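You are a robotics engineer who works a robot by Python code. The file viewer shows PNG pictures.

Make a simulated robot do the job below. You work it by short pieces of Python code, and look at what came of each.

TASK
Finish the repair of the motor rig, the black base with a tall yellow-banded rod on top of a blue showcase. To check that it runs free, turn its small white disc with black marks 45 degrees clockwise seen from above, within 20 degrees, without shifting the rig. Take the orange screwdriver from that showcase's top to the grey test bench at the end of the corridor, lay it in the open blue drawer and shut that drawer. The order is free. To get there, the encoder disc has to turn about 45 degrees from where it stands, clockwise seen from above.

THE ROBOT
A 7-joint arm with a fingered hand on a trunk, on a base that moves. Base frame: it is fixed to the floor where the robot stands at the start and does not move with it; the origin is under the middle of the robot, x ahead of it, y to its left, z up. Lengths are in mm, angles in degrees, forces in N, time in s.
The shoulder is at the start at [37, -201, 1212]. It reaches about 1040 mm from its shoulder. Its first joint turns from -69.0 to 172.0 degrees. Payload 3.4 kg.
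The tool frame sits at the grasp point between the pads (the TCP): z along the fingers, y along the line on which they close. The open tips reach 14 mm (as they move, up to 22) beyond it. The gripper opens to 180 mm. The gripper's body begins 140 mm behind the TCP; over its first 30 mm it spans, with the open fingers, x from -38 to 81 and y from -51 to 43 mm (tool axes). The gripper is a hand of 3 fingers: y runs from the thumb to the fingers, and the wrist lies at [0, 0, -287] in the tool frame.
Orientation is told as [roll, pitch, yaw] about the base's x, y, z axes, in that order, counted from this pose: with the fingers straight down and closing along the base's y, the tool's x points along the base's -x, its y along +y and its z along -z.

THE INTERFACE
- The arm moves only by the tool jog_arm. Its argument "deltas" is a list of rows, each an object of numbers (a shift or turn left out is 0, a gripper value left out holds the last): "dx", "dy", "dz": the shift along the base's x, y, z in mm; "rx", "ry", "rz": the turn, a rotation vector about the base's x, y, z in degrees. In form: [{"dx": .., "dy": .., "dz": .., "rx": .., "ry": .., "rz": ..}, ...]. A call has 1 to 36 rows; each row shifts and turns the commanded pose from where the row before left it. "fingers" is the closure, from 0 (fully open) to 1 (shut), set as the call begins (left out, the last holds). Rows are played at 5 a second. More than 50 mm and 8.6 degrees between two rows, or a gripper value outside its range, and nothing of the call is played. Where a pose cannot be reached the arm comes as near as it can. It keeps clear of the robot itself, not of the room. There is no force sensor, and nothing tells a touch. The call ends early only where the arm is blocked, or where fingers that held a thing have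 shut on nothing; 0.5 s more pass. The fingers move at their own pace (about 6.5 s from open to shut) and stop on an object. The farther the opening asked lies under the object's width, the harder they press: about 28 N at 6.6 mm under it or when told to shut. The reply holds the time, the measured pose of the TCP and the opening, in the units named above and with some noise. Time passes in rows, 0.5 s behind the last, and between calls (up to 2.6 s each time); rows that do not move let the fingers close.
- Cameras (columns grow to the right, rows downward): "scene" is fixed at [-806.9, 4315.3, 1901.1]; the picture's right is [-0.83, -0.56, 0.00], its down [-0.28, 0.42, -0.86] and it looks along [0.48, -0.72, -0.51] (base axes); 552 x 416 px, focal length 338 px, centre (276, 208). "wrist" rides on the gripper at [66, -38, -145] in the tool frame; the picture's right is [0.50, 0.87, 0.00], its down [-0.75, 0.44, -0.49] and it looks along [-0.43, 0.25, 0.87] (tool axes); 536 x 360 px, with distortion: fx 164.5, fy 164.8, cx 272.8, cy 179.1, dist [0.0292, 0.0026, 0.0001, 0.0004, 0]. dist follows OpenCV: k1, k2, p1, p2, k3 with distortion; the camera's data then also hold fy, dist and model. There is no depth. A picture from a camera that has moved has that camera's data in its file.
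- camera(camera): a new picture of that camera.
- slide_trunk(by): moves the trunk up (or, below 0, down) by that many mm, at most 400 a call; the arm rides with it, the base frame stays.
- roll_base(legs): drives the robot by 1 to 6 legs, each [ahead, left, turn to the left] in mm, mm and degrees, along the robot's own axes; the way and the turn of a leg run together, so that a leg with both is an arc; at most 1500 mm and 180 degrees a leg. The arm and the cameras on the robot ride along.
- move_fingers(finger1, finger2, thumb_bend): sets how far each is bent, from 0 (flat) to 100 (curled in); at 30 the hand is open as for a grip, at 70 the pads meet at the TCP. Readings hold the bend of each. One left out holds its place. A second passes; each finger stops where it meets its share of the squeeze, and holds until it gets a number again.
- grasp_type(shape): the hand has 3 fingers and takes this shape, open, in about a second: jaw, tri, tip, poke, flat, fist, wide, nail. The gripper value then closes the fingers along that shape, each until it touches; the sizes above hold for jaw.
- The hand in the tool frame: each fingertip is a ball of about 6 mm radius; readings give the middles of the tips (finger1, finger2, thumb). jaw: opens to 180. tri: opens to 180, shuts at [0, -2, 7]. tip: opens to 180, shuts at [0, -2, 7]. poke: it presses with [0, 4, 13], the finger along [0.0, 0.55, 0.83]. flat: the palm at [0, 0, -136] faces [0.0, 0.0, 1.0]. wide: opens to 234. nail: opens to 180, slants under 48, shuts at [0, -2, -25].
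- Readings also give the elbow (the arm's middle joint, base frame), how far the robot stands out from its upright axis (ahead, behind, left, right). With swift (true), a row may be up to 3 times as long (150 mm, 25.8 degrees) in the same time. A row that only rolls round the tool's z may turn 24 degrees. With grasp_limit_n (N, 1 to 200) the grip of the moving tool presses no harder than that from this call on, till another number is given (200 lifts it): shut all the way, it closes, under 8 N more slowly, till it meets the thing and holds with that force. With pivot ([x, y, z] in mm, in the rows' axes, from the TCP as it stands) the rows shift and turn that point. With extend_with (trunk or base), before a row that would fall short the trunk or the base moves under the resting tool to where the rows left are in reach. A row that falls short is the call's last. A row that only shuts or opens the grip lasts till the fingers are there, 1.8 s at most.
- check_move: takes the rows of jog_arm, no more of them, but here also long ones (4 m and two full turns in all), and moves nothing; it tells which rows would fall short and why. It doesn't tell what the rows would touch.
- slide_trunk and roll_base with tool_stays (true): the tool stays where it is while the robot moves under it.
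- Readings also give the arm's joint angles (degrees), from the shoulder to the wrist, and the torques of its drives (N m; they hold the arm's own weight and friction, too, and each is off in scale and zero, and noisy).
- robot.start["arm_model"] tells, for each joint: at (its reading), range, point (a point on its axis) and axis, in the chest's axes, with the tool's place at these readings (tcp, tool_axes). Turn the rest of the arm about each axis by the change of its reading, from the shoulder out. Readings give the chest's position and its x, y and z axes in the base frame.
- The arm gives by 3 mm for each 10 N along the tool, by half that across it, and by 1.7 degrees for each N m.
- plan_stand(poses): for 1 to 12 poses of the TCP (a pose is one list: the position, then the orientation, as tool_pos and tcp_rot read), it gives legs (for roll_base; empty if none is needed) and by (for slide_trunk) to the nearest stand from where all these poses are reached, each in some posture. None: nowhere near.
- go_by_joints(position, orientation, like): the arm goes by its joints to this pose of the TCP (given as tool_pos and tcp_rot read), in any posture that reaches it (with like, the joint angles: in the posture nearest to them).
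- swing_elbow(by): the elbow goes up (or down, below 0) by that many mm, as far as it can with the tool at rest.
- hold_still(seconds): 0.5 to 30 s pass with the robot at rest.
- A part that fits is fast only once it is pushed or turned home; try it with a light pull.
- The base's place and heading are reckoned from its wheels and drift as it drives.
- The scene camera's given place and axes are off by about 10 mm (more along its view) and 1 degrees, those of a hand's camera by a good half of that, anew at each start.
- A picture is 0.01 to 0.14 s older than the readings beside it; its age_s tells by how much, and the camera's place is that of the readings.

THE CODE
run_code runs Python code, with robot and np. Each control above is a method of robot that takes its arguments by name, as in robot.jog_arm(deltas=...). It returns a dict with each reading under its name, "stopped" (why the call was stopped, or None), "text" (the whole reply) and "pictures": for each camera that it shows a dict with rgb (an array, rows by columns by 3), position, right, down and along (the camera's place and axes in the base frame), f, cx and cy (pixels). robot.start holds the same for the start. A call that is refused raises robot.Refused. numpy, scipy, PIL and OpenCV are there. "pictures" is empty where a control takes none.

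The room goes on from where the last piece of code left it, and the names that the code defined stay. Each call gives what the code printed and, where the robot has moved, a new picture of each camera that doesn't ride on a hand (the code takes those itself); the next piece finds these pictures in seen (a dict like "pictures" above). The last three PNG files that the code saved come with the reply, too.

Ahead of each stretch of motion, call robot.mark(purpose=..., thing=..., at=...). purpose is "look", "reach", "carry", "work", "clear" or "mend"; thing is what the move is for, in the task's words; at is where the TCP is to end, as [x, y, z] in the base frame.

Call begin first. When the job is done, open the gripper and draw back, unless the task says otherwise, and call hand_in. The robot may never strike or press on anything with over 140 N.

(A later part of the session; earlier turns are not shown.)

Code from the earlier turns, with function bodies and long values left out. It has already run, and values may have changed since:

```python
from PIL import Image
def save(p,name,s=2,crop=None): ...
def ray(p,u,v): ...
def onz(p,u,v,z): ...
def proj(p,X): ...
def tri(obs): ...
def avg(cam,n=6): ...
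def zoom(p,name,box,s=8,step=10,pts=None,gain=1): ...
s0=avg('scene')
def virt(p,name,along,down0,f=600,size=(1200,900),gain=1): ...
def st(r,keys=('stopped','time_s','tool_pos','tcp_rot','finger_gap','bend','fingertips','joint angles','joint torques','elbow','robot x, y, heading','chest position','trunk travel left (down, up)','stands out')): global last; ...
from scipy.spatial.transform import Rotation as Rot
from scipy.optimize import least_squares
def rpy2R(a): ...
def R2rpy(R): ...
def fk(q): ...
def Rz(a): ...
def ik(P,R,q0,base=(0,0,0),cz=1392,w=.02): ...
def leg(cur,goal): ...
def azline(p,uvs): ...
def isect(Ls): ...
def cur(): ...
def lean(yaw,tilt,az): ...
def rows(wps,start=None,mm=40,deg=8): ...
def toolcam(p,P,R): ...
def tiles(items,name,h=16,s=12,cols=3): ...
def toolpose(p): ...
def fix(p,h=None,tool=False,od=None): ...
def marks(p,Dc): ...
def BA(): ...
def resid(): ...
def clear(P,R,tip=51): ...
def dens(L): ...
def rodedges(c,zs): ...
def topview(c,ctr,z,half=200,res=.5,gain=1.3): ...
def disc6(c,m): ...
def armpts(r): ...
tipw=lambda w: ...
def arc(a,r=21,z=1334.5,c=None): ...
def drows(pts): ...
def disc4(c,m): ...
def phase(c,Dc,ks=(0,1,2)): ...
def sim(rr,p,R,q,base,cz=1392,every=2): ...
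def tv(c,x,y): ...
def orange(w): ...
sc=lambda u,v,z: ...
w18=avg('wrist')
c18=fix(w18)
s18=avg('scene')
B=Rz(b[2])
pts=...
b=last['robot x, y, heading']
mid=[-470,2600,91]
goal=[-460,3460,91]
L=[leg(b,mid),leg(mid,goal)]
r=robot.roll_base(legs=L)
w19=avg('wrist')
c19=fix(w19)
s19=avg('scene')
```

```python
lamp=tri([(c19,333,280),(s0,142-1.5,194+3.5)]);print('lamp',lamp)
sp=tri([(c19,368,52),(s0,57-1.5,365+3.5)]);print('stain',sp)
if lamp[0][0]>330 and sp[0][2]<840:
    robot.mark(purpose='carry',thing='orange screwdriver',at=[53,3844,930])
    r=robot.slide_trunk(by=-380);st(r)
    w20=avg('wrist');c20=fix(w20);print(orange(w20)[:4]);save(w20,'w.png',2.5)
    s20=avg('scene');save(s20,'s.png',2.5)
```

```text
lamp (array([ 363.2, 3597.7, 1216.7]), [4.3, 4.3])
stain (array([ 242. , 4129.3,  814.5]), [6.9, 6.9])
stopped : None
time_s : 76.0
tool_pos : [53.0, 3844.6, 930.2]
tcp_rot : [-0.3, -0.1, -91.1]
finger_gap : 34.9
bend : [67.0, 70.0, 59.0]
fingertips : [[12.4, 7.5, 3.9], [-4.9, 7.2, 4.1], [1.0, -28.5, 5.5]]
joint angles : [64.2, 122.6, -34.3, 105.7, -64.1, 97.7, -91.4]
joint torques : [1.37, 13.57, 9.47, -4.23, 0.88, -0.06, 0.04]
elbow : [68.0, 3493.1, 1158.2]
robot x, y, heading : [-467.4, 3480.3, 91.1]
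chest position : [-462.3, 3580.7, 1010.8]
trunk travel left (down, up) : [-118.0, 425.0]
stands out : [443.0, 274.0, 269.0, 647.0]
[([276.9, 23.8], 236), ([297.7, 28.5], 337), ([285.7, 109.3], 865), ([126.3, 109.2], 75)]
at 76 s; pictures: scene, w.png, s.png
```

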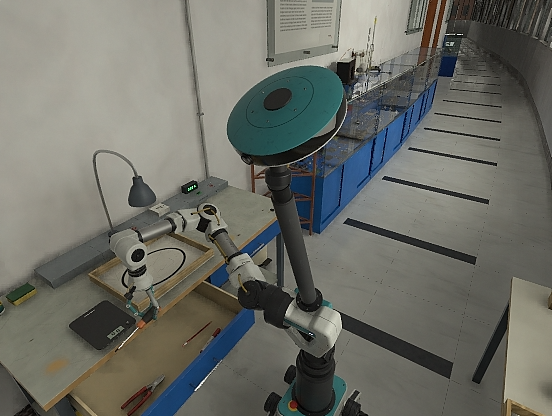

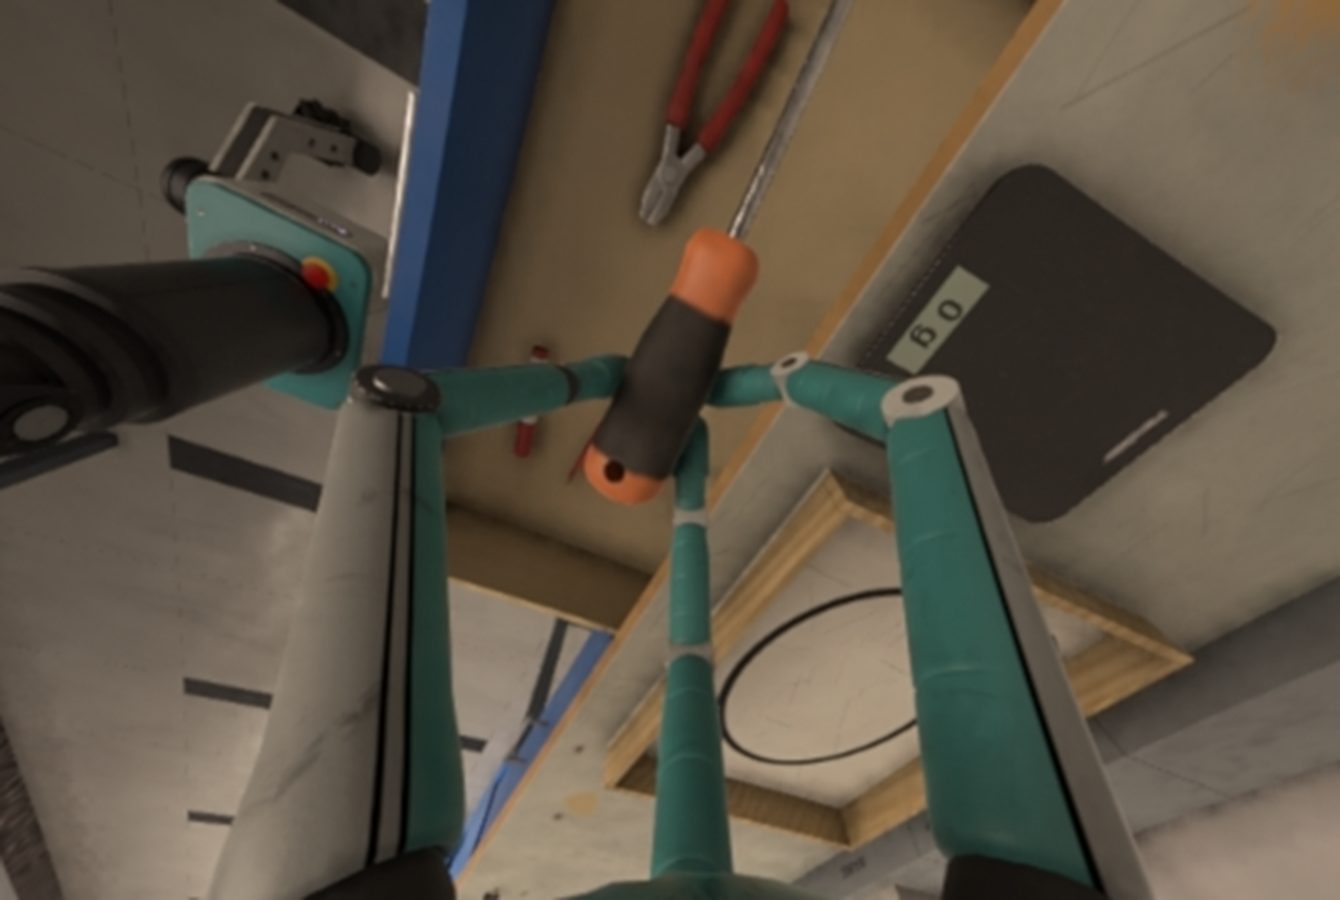

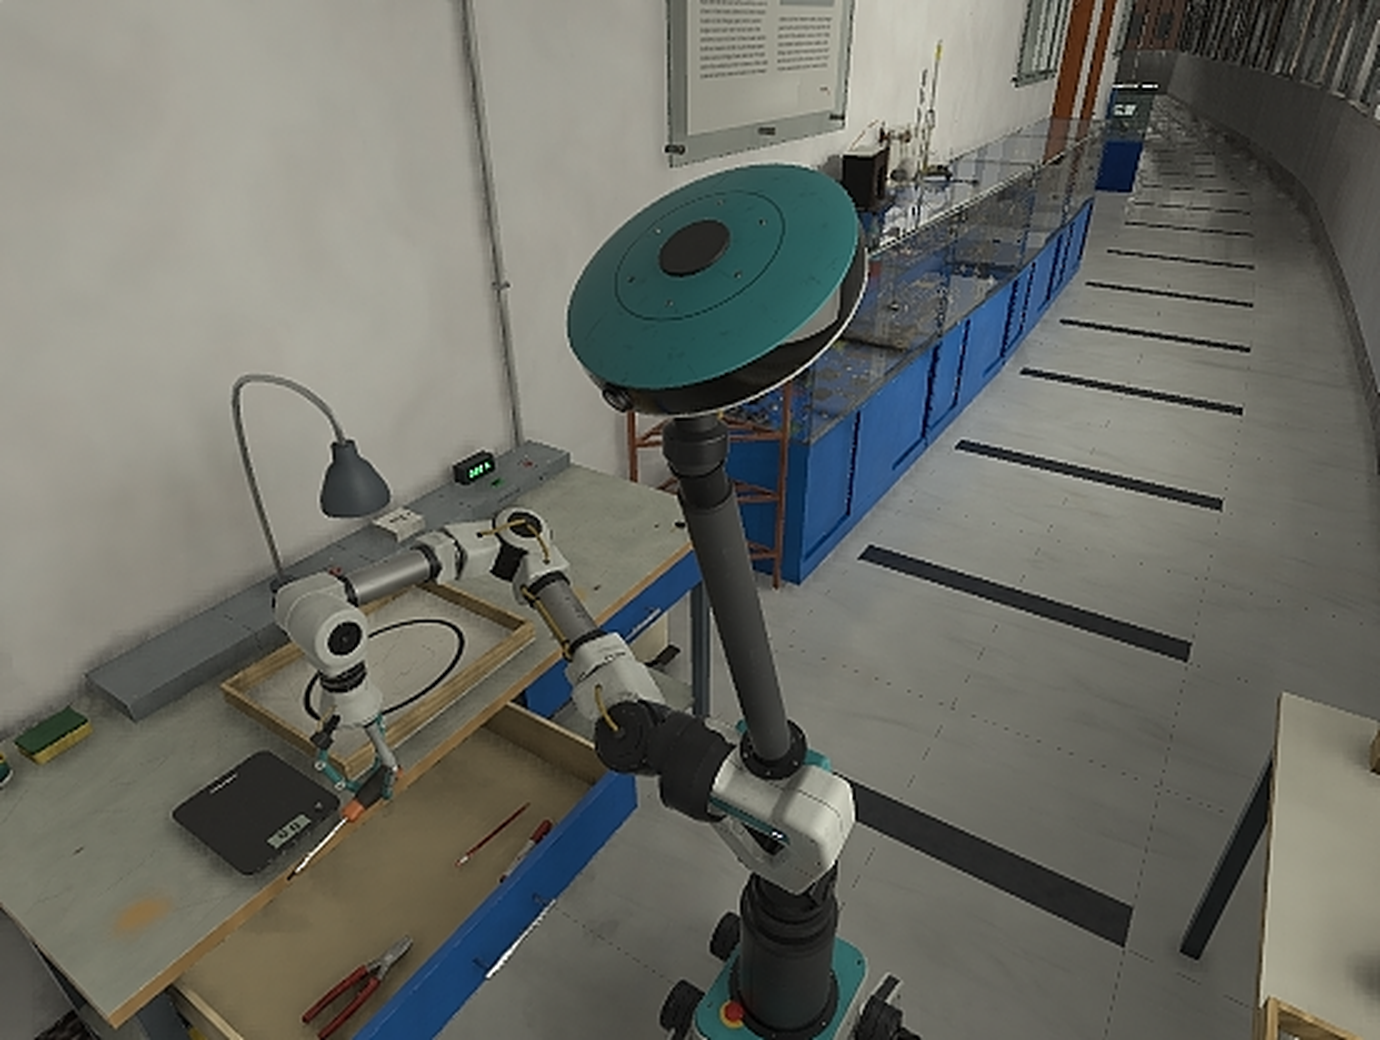

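```python
F2={'plier tip':[(265.5,88),(260.3,89.3),(163.5,375)],'plier R':[(276.3,72.3),(282.5,57.5),(149,392)],'plier L':[(270.8,68),(270,50),(145.5,387)],'pen end':[(239.8,117),(215.7,138.3),(200,351.5)],'disp1':[(317,95.3),(383.5,105.5),(109.5,339.5)],'disp2':[(324,99),(395.5,114.3),(106,335.5)],'disp3':[(313.5,115.5),(365,150),(120.5,325)],'tray':[(301,139),(331.5,186.8),(139,306)],'handle1':[(222,64.3),(165,36.5),(194.3,390)],'handle2':[(213,104.5),(153.5,118.5),(221.3,360)],'stain':[(247,236.5),(232,320.5),(229.3,238)],'spot':[(246.7,217),(230.7,299.3),(221.3,254.2)]}
its=[]
for n,o in F2.items(): its+=[(w19,o[0]),(w20,o[1]),(s0,o[2])]
tiles(its[:18],'a.png',h=10,s=11,cols=6);tiles(its[18:],'b.png',h=10,s=11,cols=6)
tiles([(s19,(114,238)),(s19,(81,264.5)),(s19,(135,223)),(s20,(140.5,323.5)),(s20,(115.5,351)),(s20,(156,309))],'c.png',h=14,s=12)
```

```text
at 76 s; pictures: a.png, b.png, c.png
```

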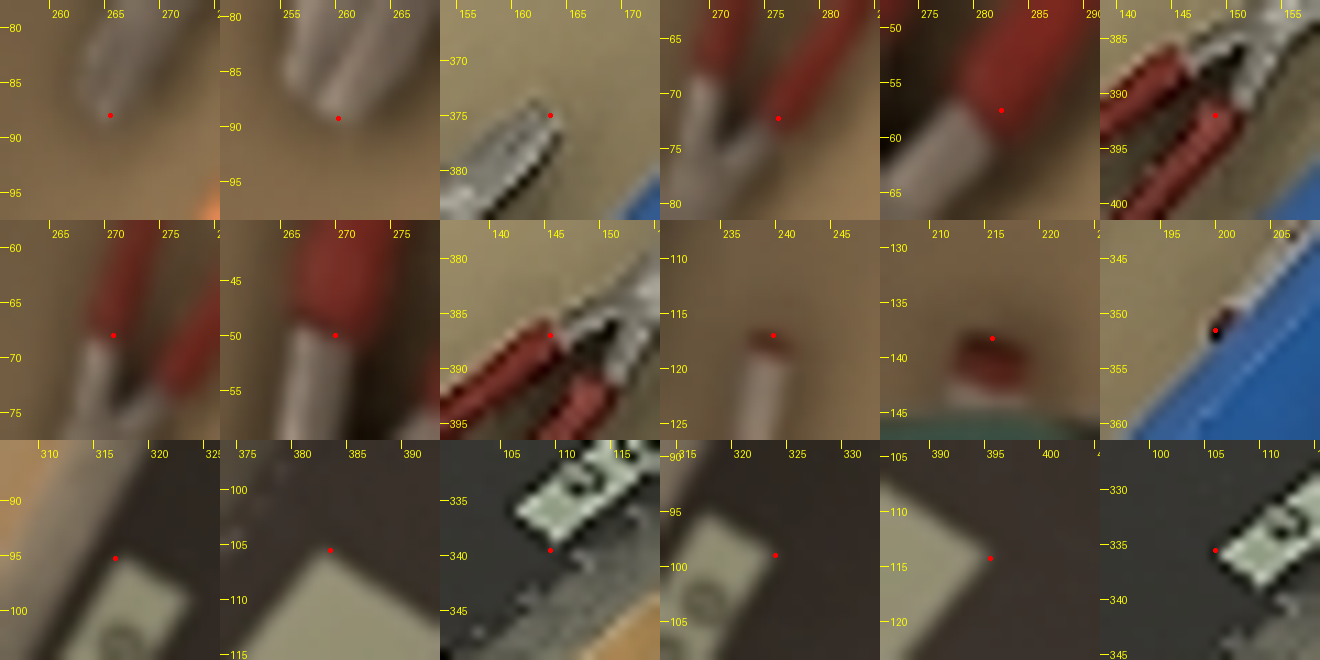

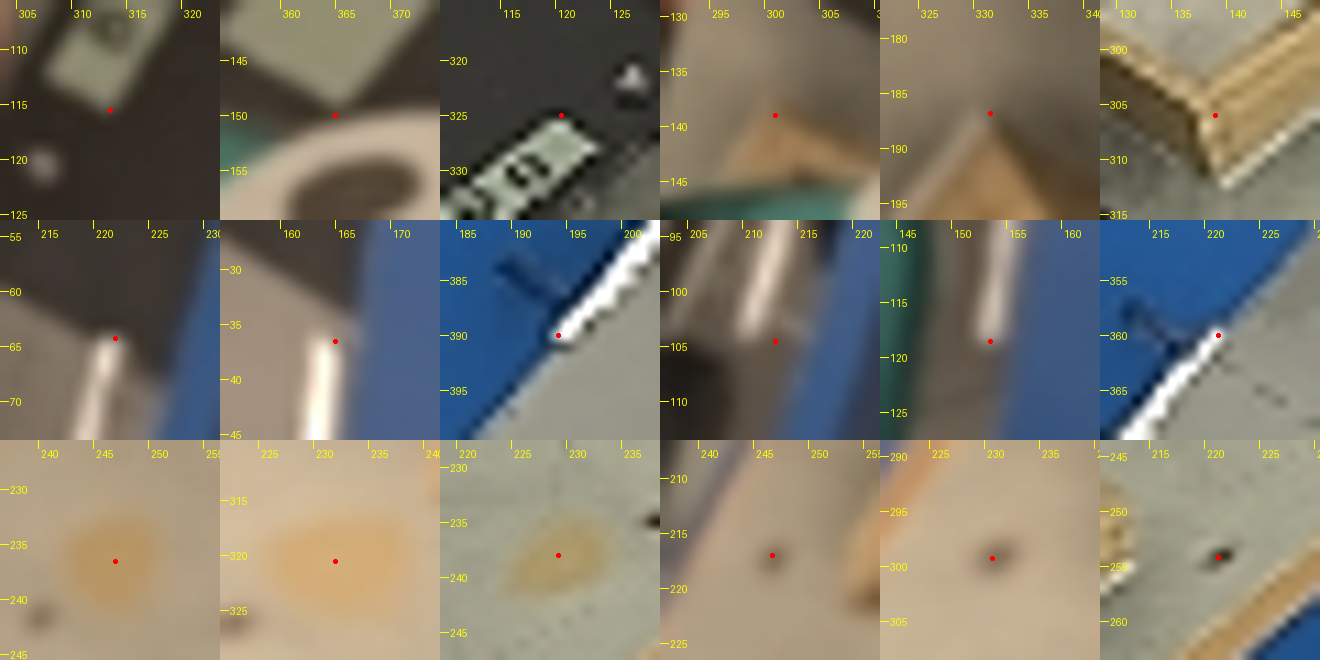

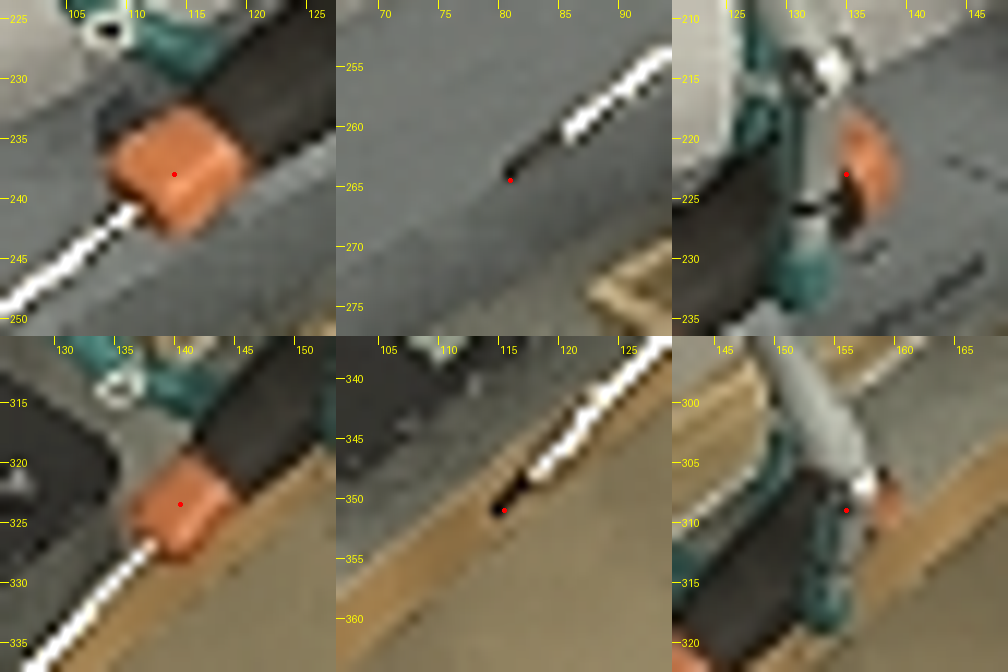

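```python
F2={'plier tip':[(264.3,88),(258,88),(163.5,375)],'plier R':[(276,72.8),(280.7,58.7),(146,387)],'plier L':[(269.7,68),(269,49.8),(149.6,391.2)],'pen end':[(239.6,118.3),(215.2,141),(200.5,351)],'disp1':[(317.2,95),(383,105),(109.8,339.2)],'disp2':[(324,98.8),(395.5,113.7),(106,336)],'disp3':[(313.3,115.7),(365,149.7),(120.3,325)],'tray':[(301,138.7),(332,187.5),(138.5,305.5)],'handle1':[(221.5,64.5),(164,36.3),(194.3,390.3)],'handle2':[(210.5,104),(153.3,118.3),(221.3,360)],'stain':[(246.7,236.5),(232,320.8),(229.3,238)],'spot':[(246.9,217.3),(231,299.2),(221.3,254.2)]}
def scfix(a):
    q=dict(s0);R=Rot.from_rotvec(a[3:6],degrees=True).as_matrix();q['position']=s0['position']+a[:3]
    for k in('right','down','along'):q[k]=R@s0[k]
    return q
P19,R19=toolpose(w19);P20,R20=toolpose(w20);tc=fix(w20,tool=True)
def f(x):
    sC=scfix(x[:6]);res=[x[:3]/[50,50,12],x[3:6]/[1,1,2]]
    for j,o in enumerate(F2.values()):
        for c,uv in zip((c19,c20,sC),o):res.append((proj(c,x[12+3*j:15+3*j])[0]-uv)/.5)
    for X,a,b in[(np.array([.5,-28.5,5.5]),(131.3,232),(154,317.3)),(x[6:9],(114,237.8),(140.5,323.7)),(x[9:12],(80.7,264.3),(114.7,351.3))]:
        res+=[(proj(sC,P19+R19@X)[0]-a)/.6,(proj(sC,P20+R20@X)[0]-b)/.6]
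    res.append((proj(tc,x[6:9])[0]-[285.7,109.3])/1)
    n=np.cross(ray(tc,295,90)[1],ray(tc,337,0)[1]);res.append([(x[9:12]-tc['position'])@n/np.linalg.norm(n)])
    return np.concatenate(res)
x0=np.r_[np.zeros(6),45,-12,0,150,-20,15,np.ravel([tri([(c19,*o[0]),(c20,*o[1]),(s0,*o[2])])[0] for o in F2.values()])]
s=least_squares(f,x0);SC=scfix(s.x);print(s.x[:6],'collar',s.x[6:9],'tip',s.x[9:12],s.fun.std());print(dict(zip(F2,s.x[12:].reshape(-1,3))))
zt=s.x[-1]
print('bench edge',onz(c20,425,0,zt),onz(c20,330,140,zt),onz(c20,247,254,zt))
for z in(760,770,780):print('front',z,onz(c20,171,0,z),onz(c20,153,145,z),'inner',onz(c20,187,0,z),onz(SC,253.5,302,z),onz(SC,144,414,z))
Image.fromarray(topview(c20,(50,3850),s.x[14],half=250,res=.5,gain=1.8)).save('b.png')
```

```text
[-22.5 -25.8   7.8   0.4   0.7   1.3] collar [ 49.5 -15.7   5. ] tip [160.4 -21.3  30.5] 1.1912261738708563
{'plier tip': array([  -7.9, 3883.6,  649.8]), 'plier R': array([  10.3, 3954.4,  646.3]), 'plier L': array([ -18.1, 3955.7,  648.6]), 'pen end': array([ -52.2, 3722.9,  656.5]), 'disp1': array([ 172.2, 3958.6,  814.3]), 'disp2': array([ 199. , 3959.1,  812.2]), 'disp3': array([ 199.2, 3896.3,  813.7]), 'tray': array([ 199.4, 3808.8,  819.8]), 'handle1': array([-181. , 3875. ,  701.7]), 'handle2': array([-176.4, 3725. ,  701.5]), 'stain': array([ 242.4, 3199.8,  808. ]), 'spot': array([ 186.4, 3325.5,  805.8])}
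bench edge [ 133.7 4058.4  805.8] [ 142.1 3881.   805.8] [ 141.4 3545.1  805.8]
front 760 [-147.7 3922.7  760. ] [-138.7 3699.5  760. ] inner [-129.1 3933.5  760. ] [-126.8 3456.2  760. ] [-137.6 4044.7  760. ]
front 770 [-142.4 3922.1  770. ] [-133.7 3705.9  770. ] inner [-124.5 3932.6  770. ] [-133.  3463.4  770. ] [-143.6 4046.8  770. ]
front 780 [-137.2 3921.6  780. ] [-128.7 3712.2  780. ] inner [-119.8 3931.7  780. ] [-139.1 3470.7  780. ] [-149.6 4049.   780. ]
at 76 s; pictures: b.png
```

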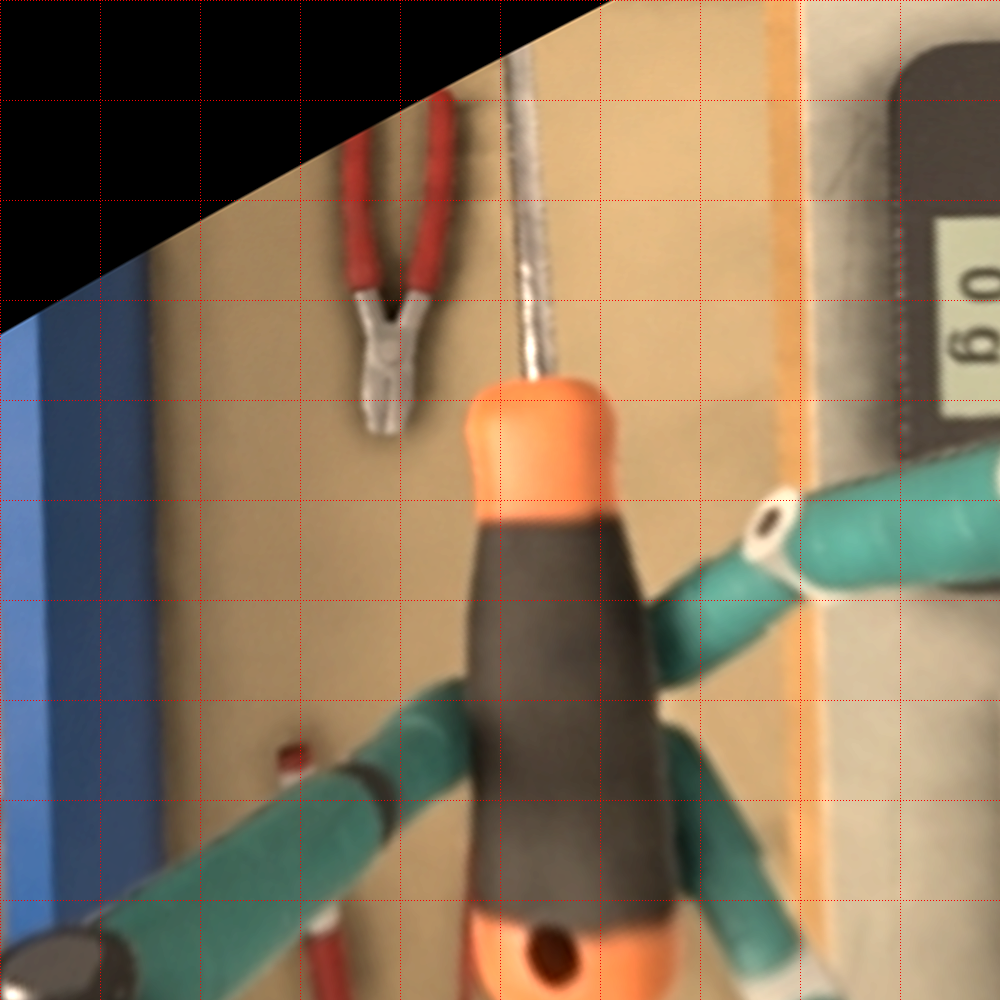

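```python
Rd=lean(265,4,250);A=np.array([75,3845,690.])
rr=rows([([68,3845,800],Rd,34),(A+[0,0,25],Rd,29),(A,Rd,13)],start=(P20,R20))
t=robot.check_move(deltas=rr+[dict(dz=-40)])['text'];print(t)
if t.startswith('every'):
    robot.mark(purpose='carry',thing='orange screwdriver',at=[75,3845,655])
    r=robot.jog_arm(deltas=rr);st(r)
    w21=avg('wrist');c21=fix(w21);P21,R21=toolpose(w21);print(P21,orange(w21)[:4]);zoom(w21,'w.png',(0,0,536,360),3,step=20,gain=1.4)
    s21=avg('scene');zoom(s21,'s.png',(80,240,280,416),6,gain=1.4)
```

```text
every row is in reach
fingertips at the last pose, as now bent (base frame): [[82.0, 3858.0, 644.0], [81.0, 3840.0, 643.0], [46.0, 3848.0, 640.0]]
stopped : None
time_s : 79.1
tool_pos : [74.0, 3844.6, 686.3]
tcp_rot : [1.1, 4.0, -95.0]
finger_gap : 34.9
bend : [67.0, 70.0, 59.0]
fingertips : [[12.4, 7.5, 3.9], [-4.9, 7.2, 4.1], [1.0, -28.5, 5.5]]
joint angles : [69.3, 118.5, -71.0, 114.8, -82.1, 62.9, -85.6]
joint torques : [0.96, 13.0, 9.4, -1.29, 0.88, -0.11, 0.04]
elbow : [87.9, 3495.8, 1113.8]
robot x, y, heading : [-467.4, 3480.3, 91.1]
chest position : [-462.7, 3579.9, 1010.0]
trunk travel left (down, up) : [-118.0, 425.0]
stands out : [435.0, 274.0, 269.0, 657.0]
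[  75.8 3845.7  688.6] [([285.8, 109.2], 872), ([247.4, 192.1], 304), ([201.2, 247.1], 268)]
at 79 s; pictures: scene, w.png, s.png
```

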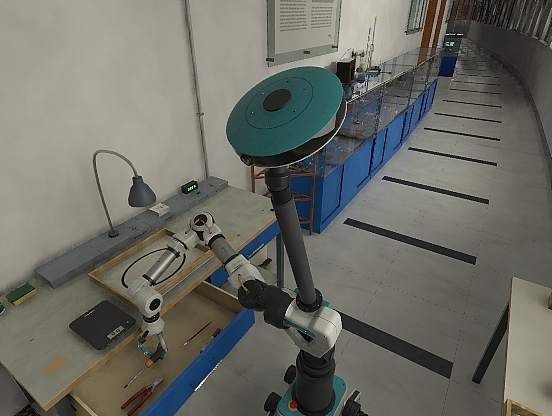

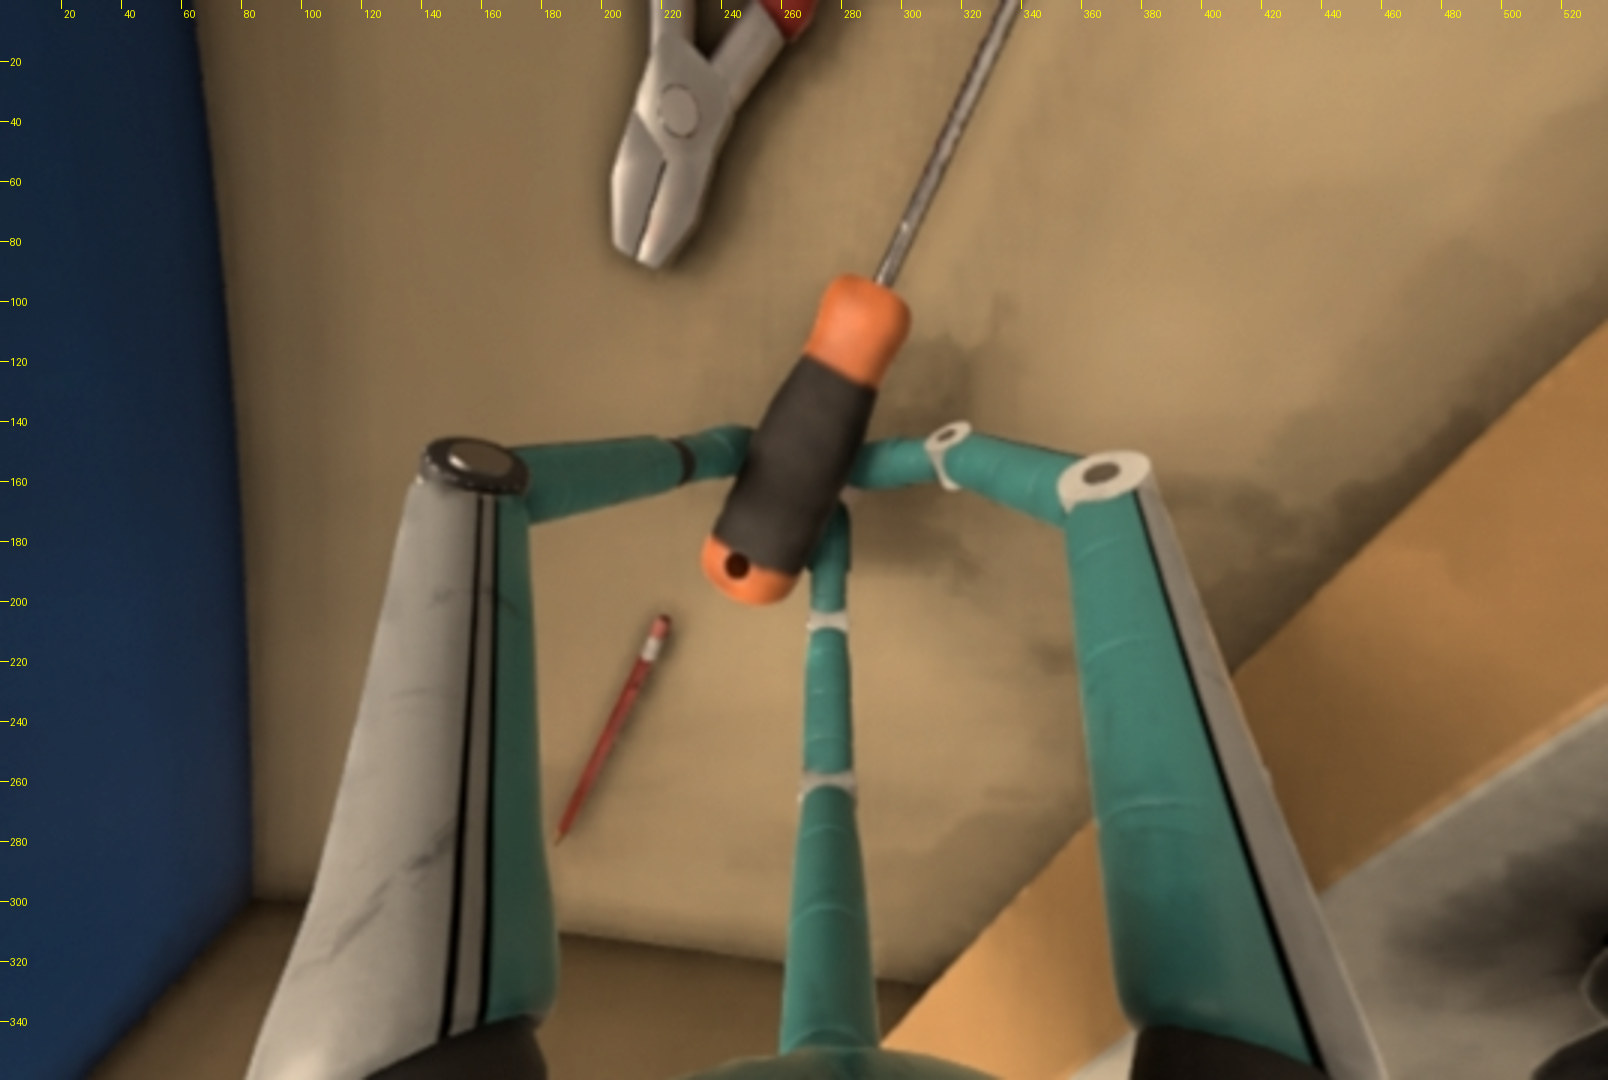

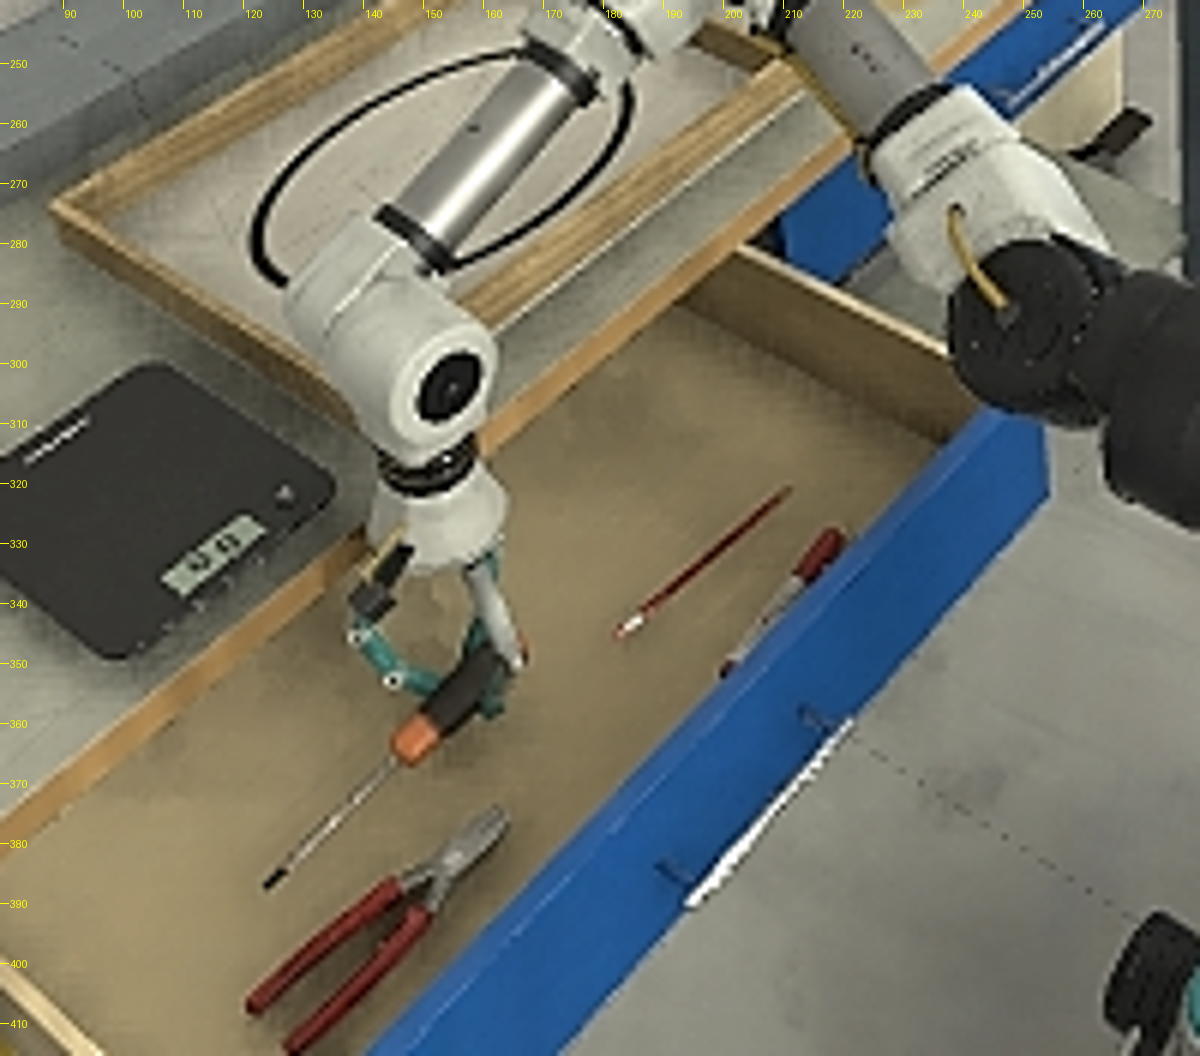

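```python
print('pencil ferrule',tri([(c21,217,216),(SC,185,343.3)]),'pencil tip',tri([(c21,185,281),(SC,211.3,320.7),(c20,227,193.5)]))
print('plier tip',tri([(c21,212,86),(SC,163.3,375),(c20,258,88)]),'rivet',tri([(c21,225.5,36.5),(SC,155,382.7)]))
print('sd tip',proj(SC,P21+R21@s.x[9:12]),proj(SC,P21+R21@s.x[6:9]))
for z in(636,642,648):print('inner floor edge',z,onz(c21,65,0,z),onz(c21,84,299,z),onz(c20,222,0,z),onz(c20,187,145,z),'side',onz(c21,250,319,z),onz(SC,220,305,z))
for z in(770,800):print('bench',z,onz(c21,535,106,z),onz(c21,295,347,z),onz(c21,535,232,z),onz(c21,440,298,z))
print('closed drawer',[onz(SC,u,v,702) for u,v in[(248,257),(263.3,243.5)]],'open',[onz(SC,u,v,702) for u,v in[(194.3,390.3),(221.3,360)]])
print('front bottom',onz(SC,254.5,322,635),onz(SC,254.5,322,625),onz(SC,282,230.5,630))
```

```text
pencil ferrule (array([  42.2, 3728.3,  642.3]), [3.1, 3.1]) pencil tip (array([  33. , 3576.3,  648. ]), [2.1, 3.4, 1.5])
plier tip (array([  -7. , 3884.1,  649. ]), [1.1, 0.3, 1.2]) rivet (array([  -5.7, 3924.9,  649.4]), [1.7, 1.7])
sd tip [[122.5 386.2]] [[147.4 362. ]]
inner floor edge 636 [-129.2 3891.1  636. ] [-119.5 3453.8  636. ] [-130.2 3977.2  636. ] [-120.  3665.2  636. ] side [ 196.5 3464.7  636. ] [  71.5 3477.7  636. ]
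inner floor edge 642 [-124.2 3891.2  642. ] [-114.7 3466.8  642. ] [-128.1 3976.2  642. ] [-118.1 3668.4  642. ] side [ 192.  3477.4  642. ] [  67.2 3481.5  642. ]
inner floor edge 648 [-119.2 3891.4  648. ] [-110.  3479.8  648. ] [-126.1 3975.3  648. ] [-116.2 3671.6  648. ] side [ 187.5 3490.1  648. ] [  63.  3485.4  648. ]
bench 770 [ 144.1 3937.8  770. ] [ 152.9 3716.4  770. ] [ 217.4 3895.8  770. ] [ 222.6 3824.6  770. ]
bench 800 [ 101.2 3920.6  800. ] [ 106.2 3793.   800. ] [ 143.4 3896.4  800. ] [ 146.4 3855.3  800. ]
closed drawer [array([ 140.8, 3170.8,  702. ]), array([ 146.2, 3021.7,  702. ])] open [array([-181.4, 3874.5,  702. ]), array([-177.1, 3727.1,  702. ])]
front bottom [-131.5 3460.2  635. ] [-126.  3453.7  625. ] [ 189.4 2760.8  630. ]
at 79 s; pictures: none, as the robot has not moved
```

```python
robot.mark(purpose='carry',thing='orange screwdriver',at=[75,3845,655])
r=robot.jog_arm(deltas=[dict(dz=-z) for z in(8,8,6,4.5,3.5,2.5)]);st(r,('stopped','tool_pos','joint torques','fingertips'))
robot.mark(purpose='clear',thing='orange screwdriver',at=[75,3845,658])
r=robot.jog_arm(deltas=[{},{},{}]+[dict(dz=.6)]*5,fingers=0.58);st(r)
w22=avg('wrist');c22=fix(w22);P22,R22=toolpose(w22);print(P22,orange(w22)[:4]);zoom(w22,'w.png',(0,0,536,360),3,step=20,gain=1.4)
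s22=avg('scene');zoom(s22,'s.png',(80,240,280,416),6,gain=1.4)
```

```text
stopped : None
tool_pos : [72.5, 3846.2, 657.2]
joint torques : [0.7, 12.15, 7.46, -1.53, 0.37, -0.54, 0.05]
fingertips : [[12.4, 7.5, 3.9], [-5.0, 6.1, 4.3], [1.0, -28.5, 5.5]]
stopped : None
time_s : 84.5
tool_pos : [73.9, 3846.8, 659.3]
tcp_rot : [1.5, 3.7, -95.0]
finger_gap : 77.7
bend : [53.0, 52.0, 53.0]
fingertips : [[39.0, 23.2, 8.8], [-41.2, 23.7, 8.3], [0.1, -43.4, 6.7]]
joint angles : [67.6, 116.5, -73.2, 114.0, -84.3, 59.8, -84.3]
joint torques : [-0.1, 12.8, 5.47, -0.67, 0.35, 0.2, 0.04]
elbow : [92.0, 3508.6, 1109.0]
robot x, y, heading : [-467.4, 3480.2, 91.1]
chest position : [-465.1, 3579.4, 1010.0]
trunk travel left (down, up) : [-118.0, 425.0]
stands out : [436.0, 274.0, 269.0, 658.0]
[  74.4 3845.4  661. ] [([288.6, 112.1], 821), ([248.7, 190.0], 257), ([195.1, 262.2], 346)]
at 84 s; pictures: scene, w.png, s.png
```

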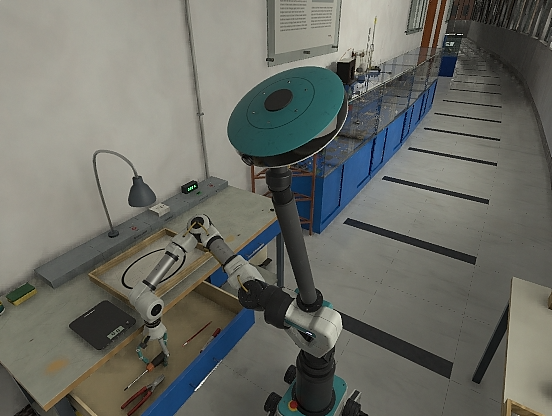

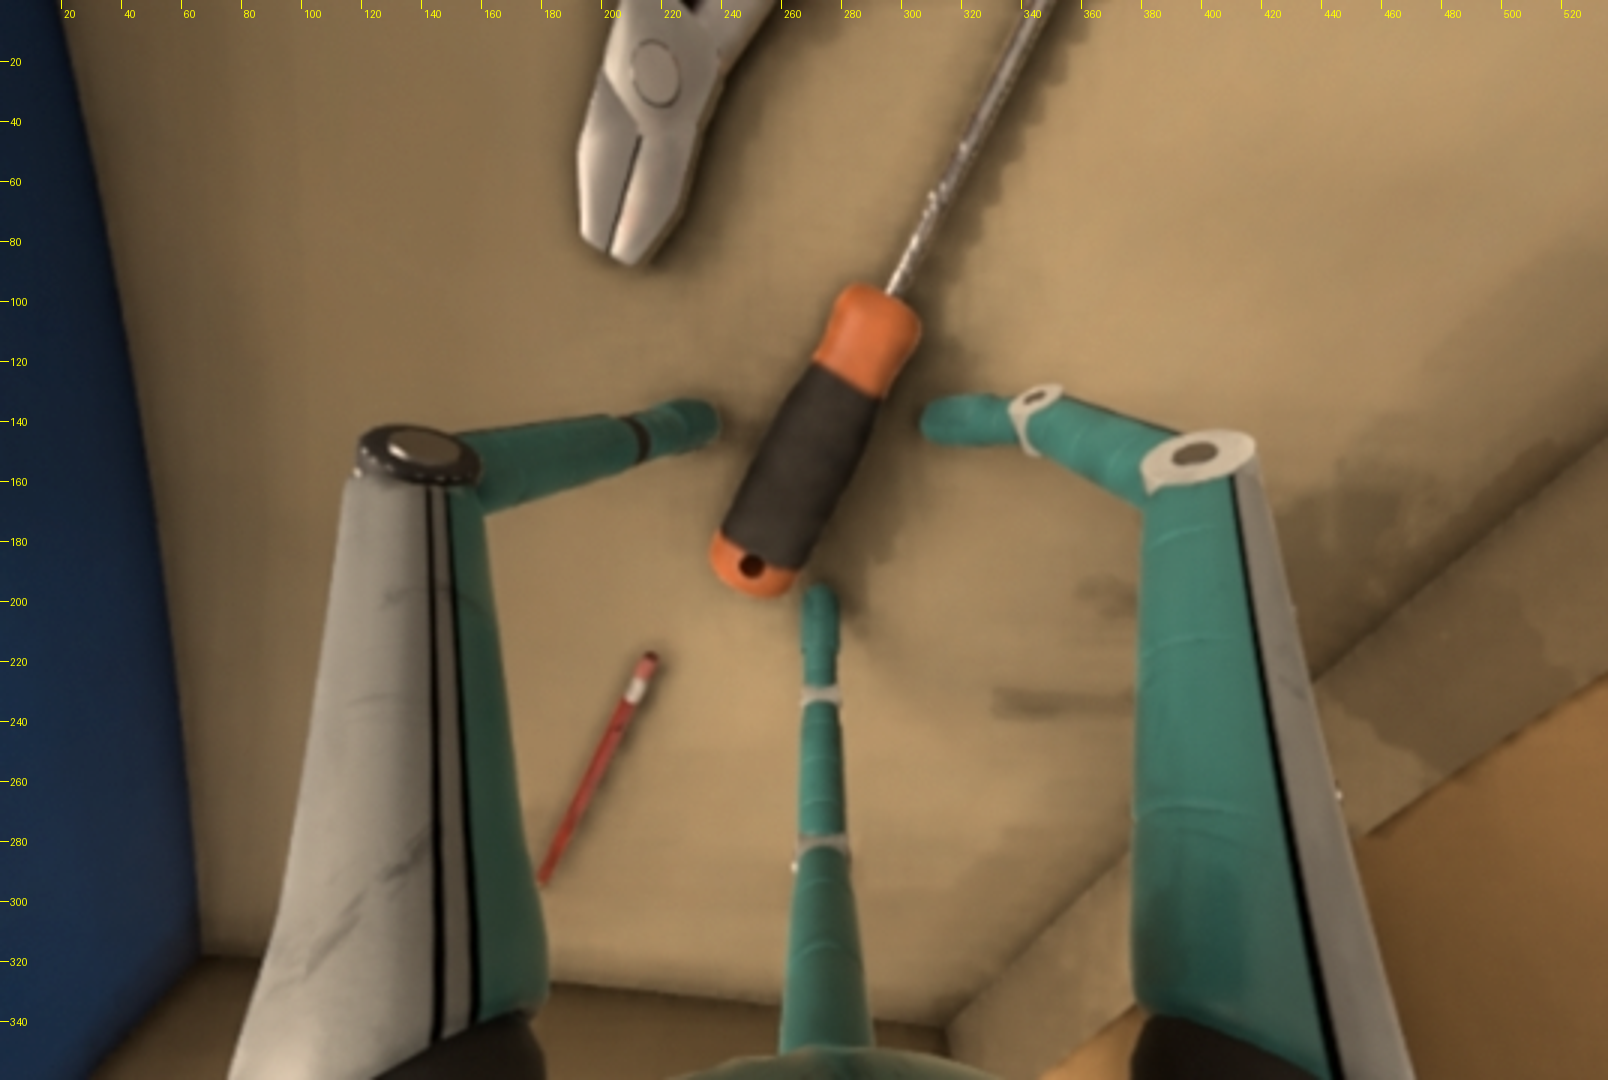

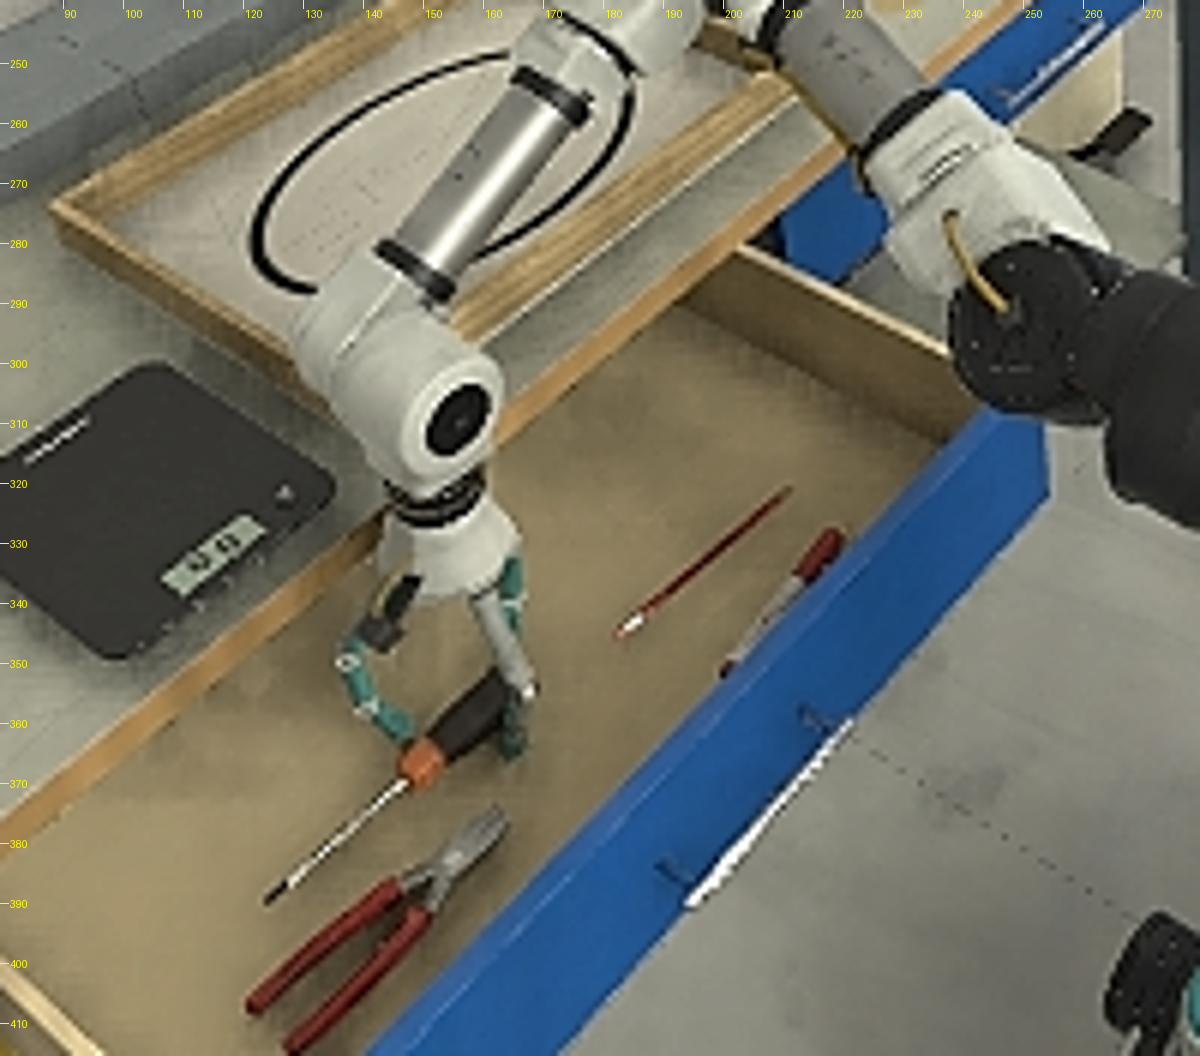

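```python
base=last['robot x, y, heading'];B=Rz(base[2])
C=B.T@np.array(last['chest axes']).T;c0=B.T@(np.array(last['chest position'])-[base[0],base[1],0]);print(c0,np.degrees(np.arcsin(C[0,2])))
for yy,tl,az in[(3950,55,180),(3990,55,180),(3950,55,195)]:
    Rp=lean(270,tl,az)
    wp=[([66,3848,730],R22,40),([10,3880,825],lean(268,15,190),50),([-150,yy,830],lean(270,38,az),50),([-200,yy,770],lean(270,50,az),50),([-185,yy,705],Rp,50),([160,yy+6,705],Rp,50)]
    rr=rows(wp,start=(P22,R22));print(yy,tl,az,len(rr),robot.check_move(deltas=rr)['text'])
    sim(rr,P22,R22,np.array(last['joint angles']),base,cz=c0[2],every=3)
```

```text
[  99.1   -4.2 1010. ] 19.558959477389187
3950 55 180 20 every row is in reach
fingertips at the last pose, as now bent (base frame): [[179.0, 3995.0, 716.0], [180.0, 3915.0, 716.0], [140.0, 3956.0, 661.0]]
3 [  47.3 3858.7  761.7] [ 67.6 118.8 -56.5 118.5 -82.1  74.6 -79.2] 0.1 [  82.2 3500.5 1125.1]
6 [ -30.  3897.5  826.2] [ 30.8 115.8  -7.5 126.6 -85.1  88.4 -55.2] 0.3 [  77.9 3608.4 1170.9]
9 [-150. 3950.  830.] [-16.  143.2  33.9 122.3 -78.9  91.3 -28.2] 0.1 [ -58.4 3813.  1248.1]
12 [-192.5 3950.   737.5] [-55.  147.   59.1 117.2 -95.5 115.   -8.5] 9.9 [ -90.9 3935.5 1078.1]
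15 [ -86.4 3951.7  705. ] [ -49.4  140.2   43.1  118.6 -104.7  107.1  -13.8] 0.1 [ -47.3 3904.1 1093.2]
18 [  61.4 3954.3  705. ] [ -32.3  125.8   21.7  117.6 -117.2   95.8  -29.7] 0.0 [  30.8 3810.9 1125.4]
20 [ 160. 3956.  705.] [ -19.6  118.9    6.7  111.4 -123.8   86.9  -41.2] 0.1 [  61.9 3752.8 1130.3]
3990 55 180 20 every row is in reach
fingertips at the last pose, as now bent (base frame): [[179.0, 4035.0, 716.0], [180.0, 3955.0, 716.0], [140.0, 3996.0, 661.0]]
3 [  47.3 3858.7  761.7] [ 67.6 118.8 -56.5 118.5 -82.1  74.6 -79.2] 0.1 [  82.2 3500.5 1125.1]
6 [ -30.  3907.5  826.2] [ 27.2 117.8  -5.6 125.1 -84.1  86.1 -55.5] 0.3 [  71.5 3617.2 1183.2]
9 [-150. 3990.  830.] [-19.5 144.1  35.5 115.2 -80.   92.  -32.3] 0.1 [ -64.6 3829.7 1238.2]
12 [-192.5 3990.   737.5] [-55.5 147.   60.3 110.9 -98.4 115.  -15.3] 11.8 [ -91.2 3936.2 1075.8]
15 [ -86.4 3991.7  705. ] [ -50.8  140.9   45.5  111.9 -106.   107.1  -19.9] 0.1 [ -51.7 3908.7 1088.2]
18 [  61.4 3994.3  705. ] [ -36.7  127.    27.3  110.7 -116.7   95.7  -34.2] 0.0 [  23.7 3825.9 1115.5]
20 [ 160. 3996.  705.] [ -27.3  119.1   16.4  104.8 -123.2   87.8  -45.3] 0.0 [  58.2 3771.9 1114.7]
3950 55 195 20 every row is in reach
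fingertips at the last pose, as now bent (base frame): [[175.0, 3993.0, 723.0], [185.0, 3916.0, 707.0], [139.0, 3962.0, 663.0]]
3 [  47.3 3858.7  761.7] [ 67.6 118.8 -56.5 118.5 -82.1  74.6 -79.2] 0.1 [  82.2 3500.5 1125.1]
6 [ -30.  3897.5  826.2] [ 37.  111.8 -10.3 128.2 -87.9  91.2 -54.7] 0.3 [  89.5 3598.2 1144.3]
9 [-150. 3950.  830.] [-11.6 141.5  33.3 130.  -85.1  87.2 -20.8] 0.2 [ -48.3 3790.7 1257.3]
12 [-192.5 3950.   737.5] [ -54.5  147.    59.4  126.7 -103.4  115.     1.8] 7.1 [ -90.9 3934.8 1081.2]
15 [ -86.4 3951.7  705. ] [ -47.9  138.8   41.5  129.3 -115.1  106.5   -2.1] 0.0 [ -38.8 3896.1 1098.1]
18 [  61.4 3954.3  705. ] [ -24.7  123.1   13.3  128.2 -129.5   91.6  -18.6] 0.1 [  44.4 3781.7 1137.2]
20 [ 160. 3956.  705.] [  -8.8  121.5   -8.3  121.1 -134.4   76.6  -26.2] 0.1 [  57.6 3730.3 1162.6]
at 84 s; pictures: scene
```

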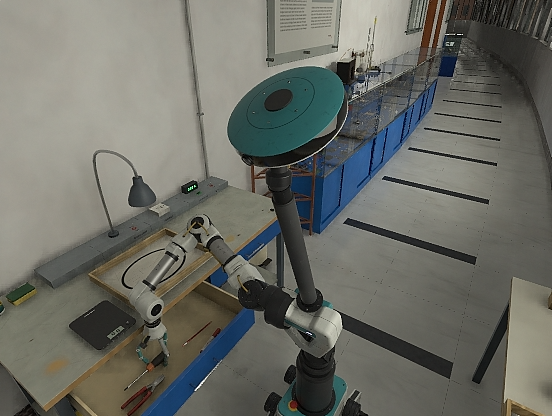

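```python
robot.mark(purpose='clear',thing='orange screwdriver',at=[68,3846,720])
r=robot.jog_arm(deltas=[dict(dz=14),dict(dz=22,dx=-1),dict(dz=24,dx=-5)]);st(r,('stopped','tool_pos'))
Rp=lean(270,45,182);Q=np.array([-172,3945,708.])
wp=[([40,3865,790],lean(266,9,200),40),([-30,3895,825],lean(268,19,190),42),([-140,3935,822],lean(270,34,182),40),([-188,3945,775],lean(270,42,182),35),(Q,Rp,18)]
rr=rows(wp,start=(P22+[-6,0,60],R22));t=robot.check_move(deltas=rr)['text'];print(len(rr),t)
if t.startswith('every') and not r['stopped']:
    robot.mark(purpose='reach',thing='open blue drawer',at=Q.tolist())
    r=robot.jog_arm(deltas=rr,fingers=1.0);st(r)
    w23=avg('wrist');c23=fix(w23);P23,R23=toolpose(w23);print(P23,P23+np.array(last['fingertips'])@R23.T);zoom(w23,'w.png',(0,0,536,360),2,step=20,gain=1.4)
    s23=avg('scene');zoom(s23,'s.png',(80,240,320,416),5,gain=1.4)
```

```text
stopped : None
tool_pos : [67.0, 3845.7, 716.5]
13 every row is in reach
fingertips at the last pose, as now bent (base frame): [[-151.0, 3984.0, 716.0], [-151.0, 3906.0, 713.0], [-199.0, 3945.0, 668.0]]
stopped : None
time_s : 90.8
tool_pos : [-172.4, 3945.5, 703.7]
tcp_rot : [44.7, 1.8, -89.2]
finger_gap : 0.0
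bend : [70.0, 70.0, 70.0]
fingertips : [[6.1, 4.2, 9.0], [-3.8, 3.8, 7.8], [-0.1, -3.9, 7.9]]
joint angles : [129.6, 34.8, -128.2, 121.3, -96.7, 103.6, -7.0]
joint torques : [17.23, -0.95, 7.24, -0.03, 0.5, 0.44, 0.03]
elbow : [-74.9, 3923.5, 1101.2]
robot x, y, heading : [-467.4, 3480.3, 91.1]
chest position : [-465.3, 3582.0, 1010.7]
trunk travel left (down, up) : [-118.0, 425.0]
stands out : [566.0, 274.0, 269.0, 486.0]
[-172.  3945.   704.7] [[-162.8 3951.3  701.4]
 [-163.8 3941.4  701.7]
 [-169.3 3945.2  696.3]]
at 92 s; pictures: scene, w.png, s.png
```

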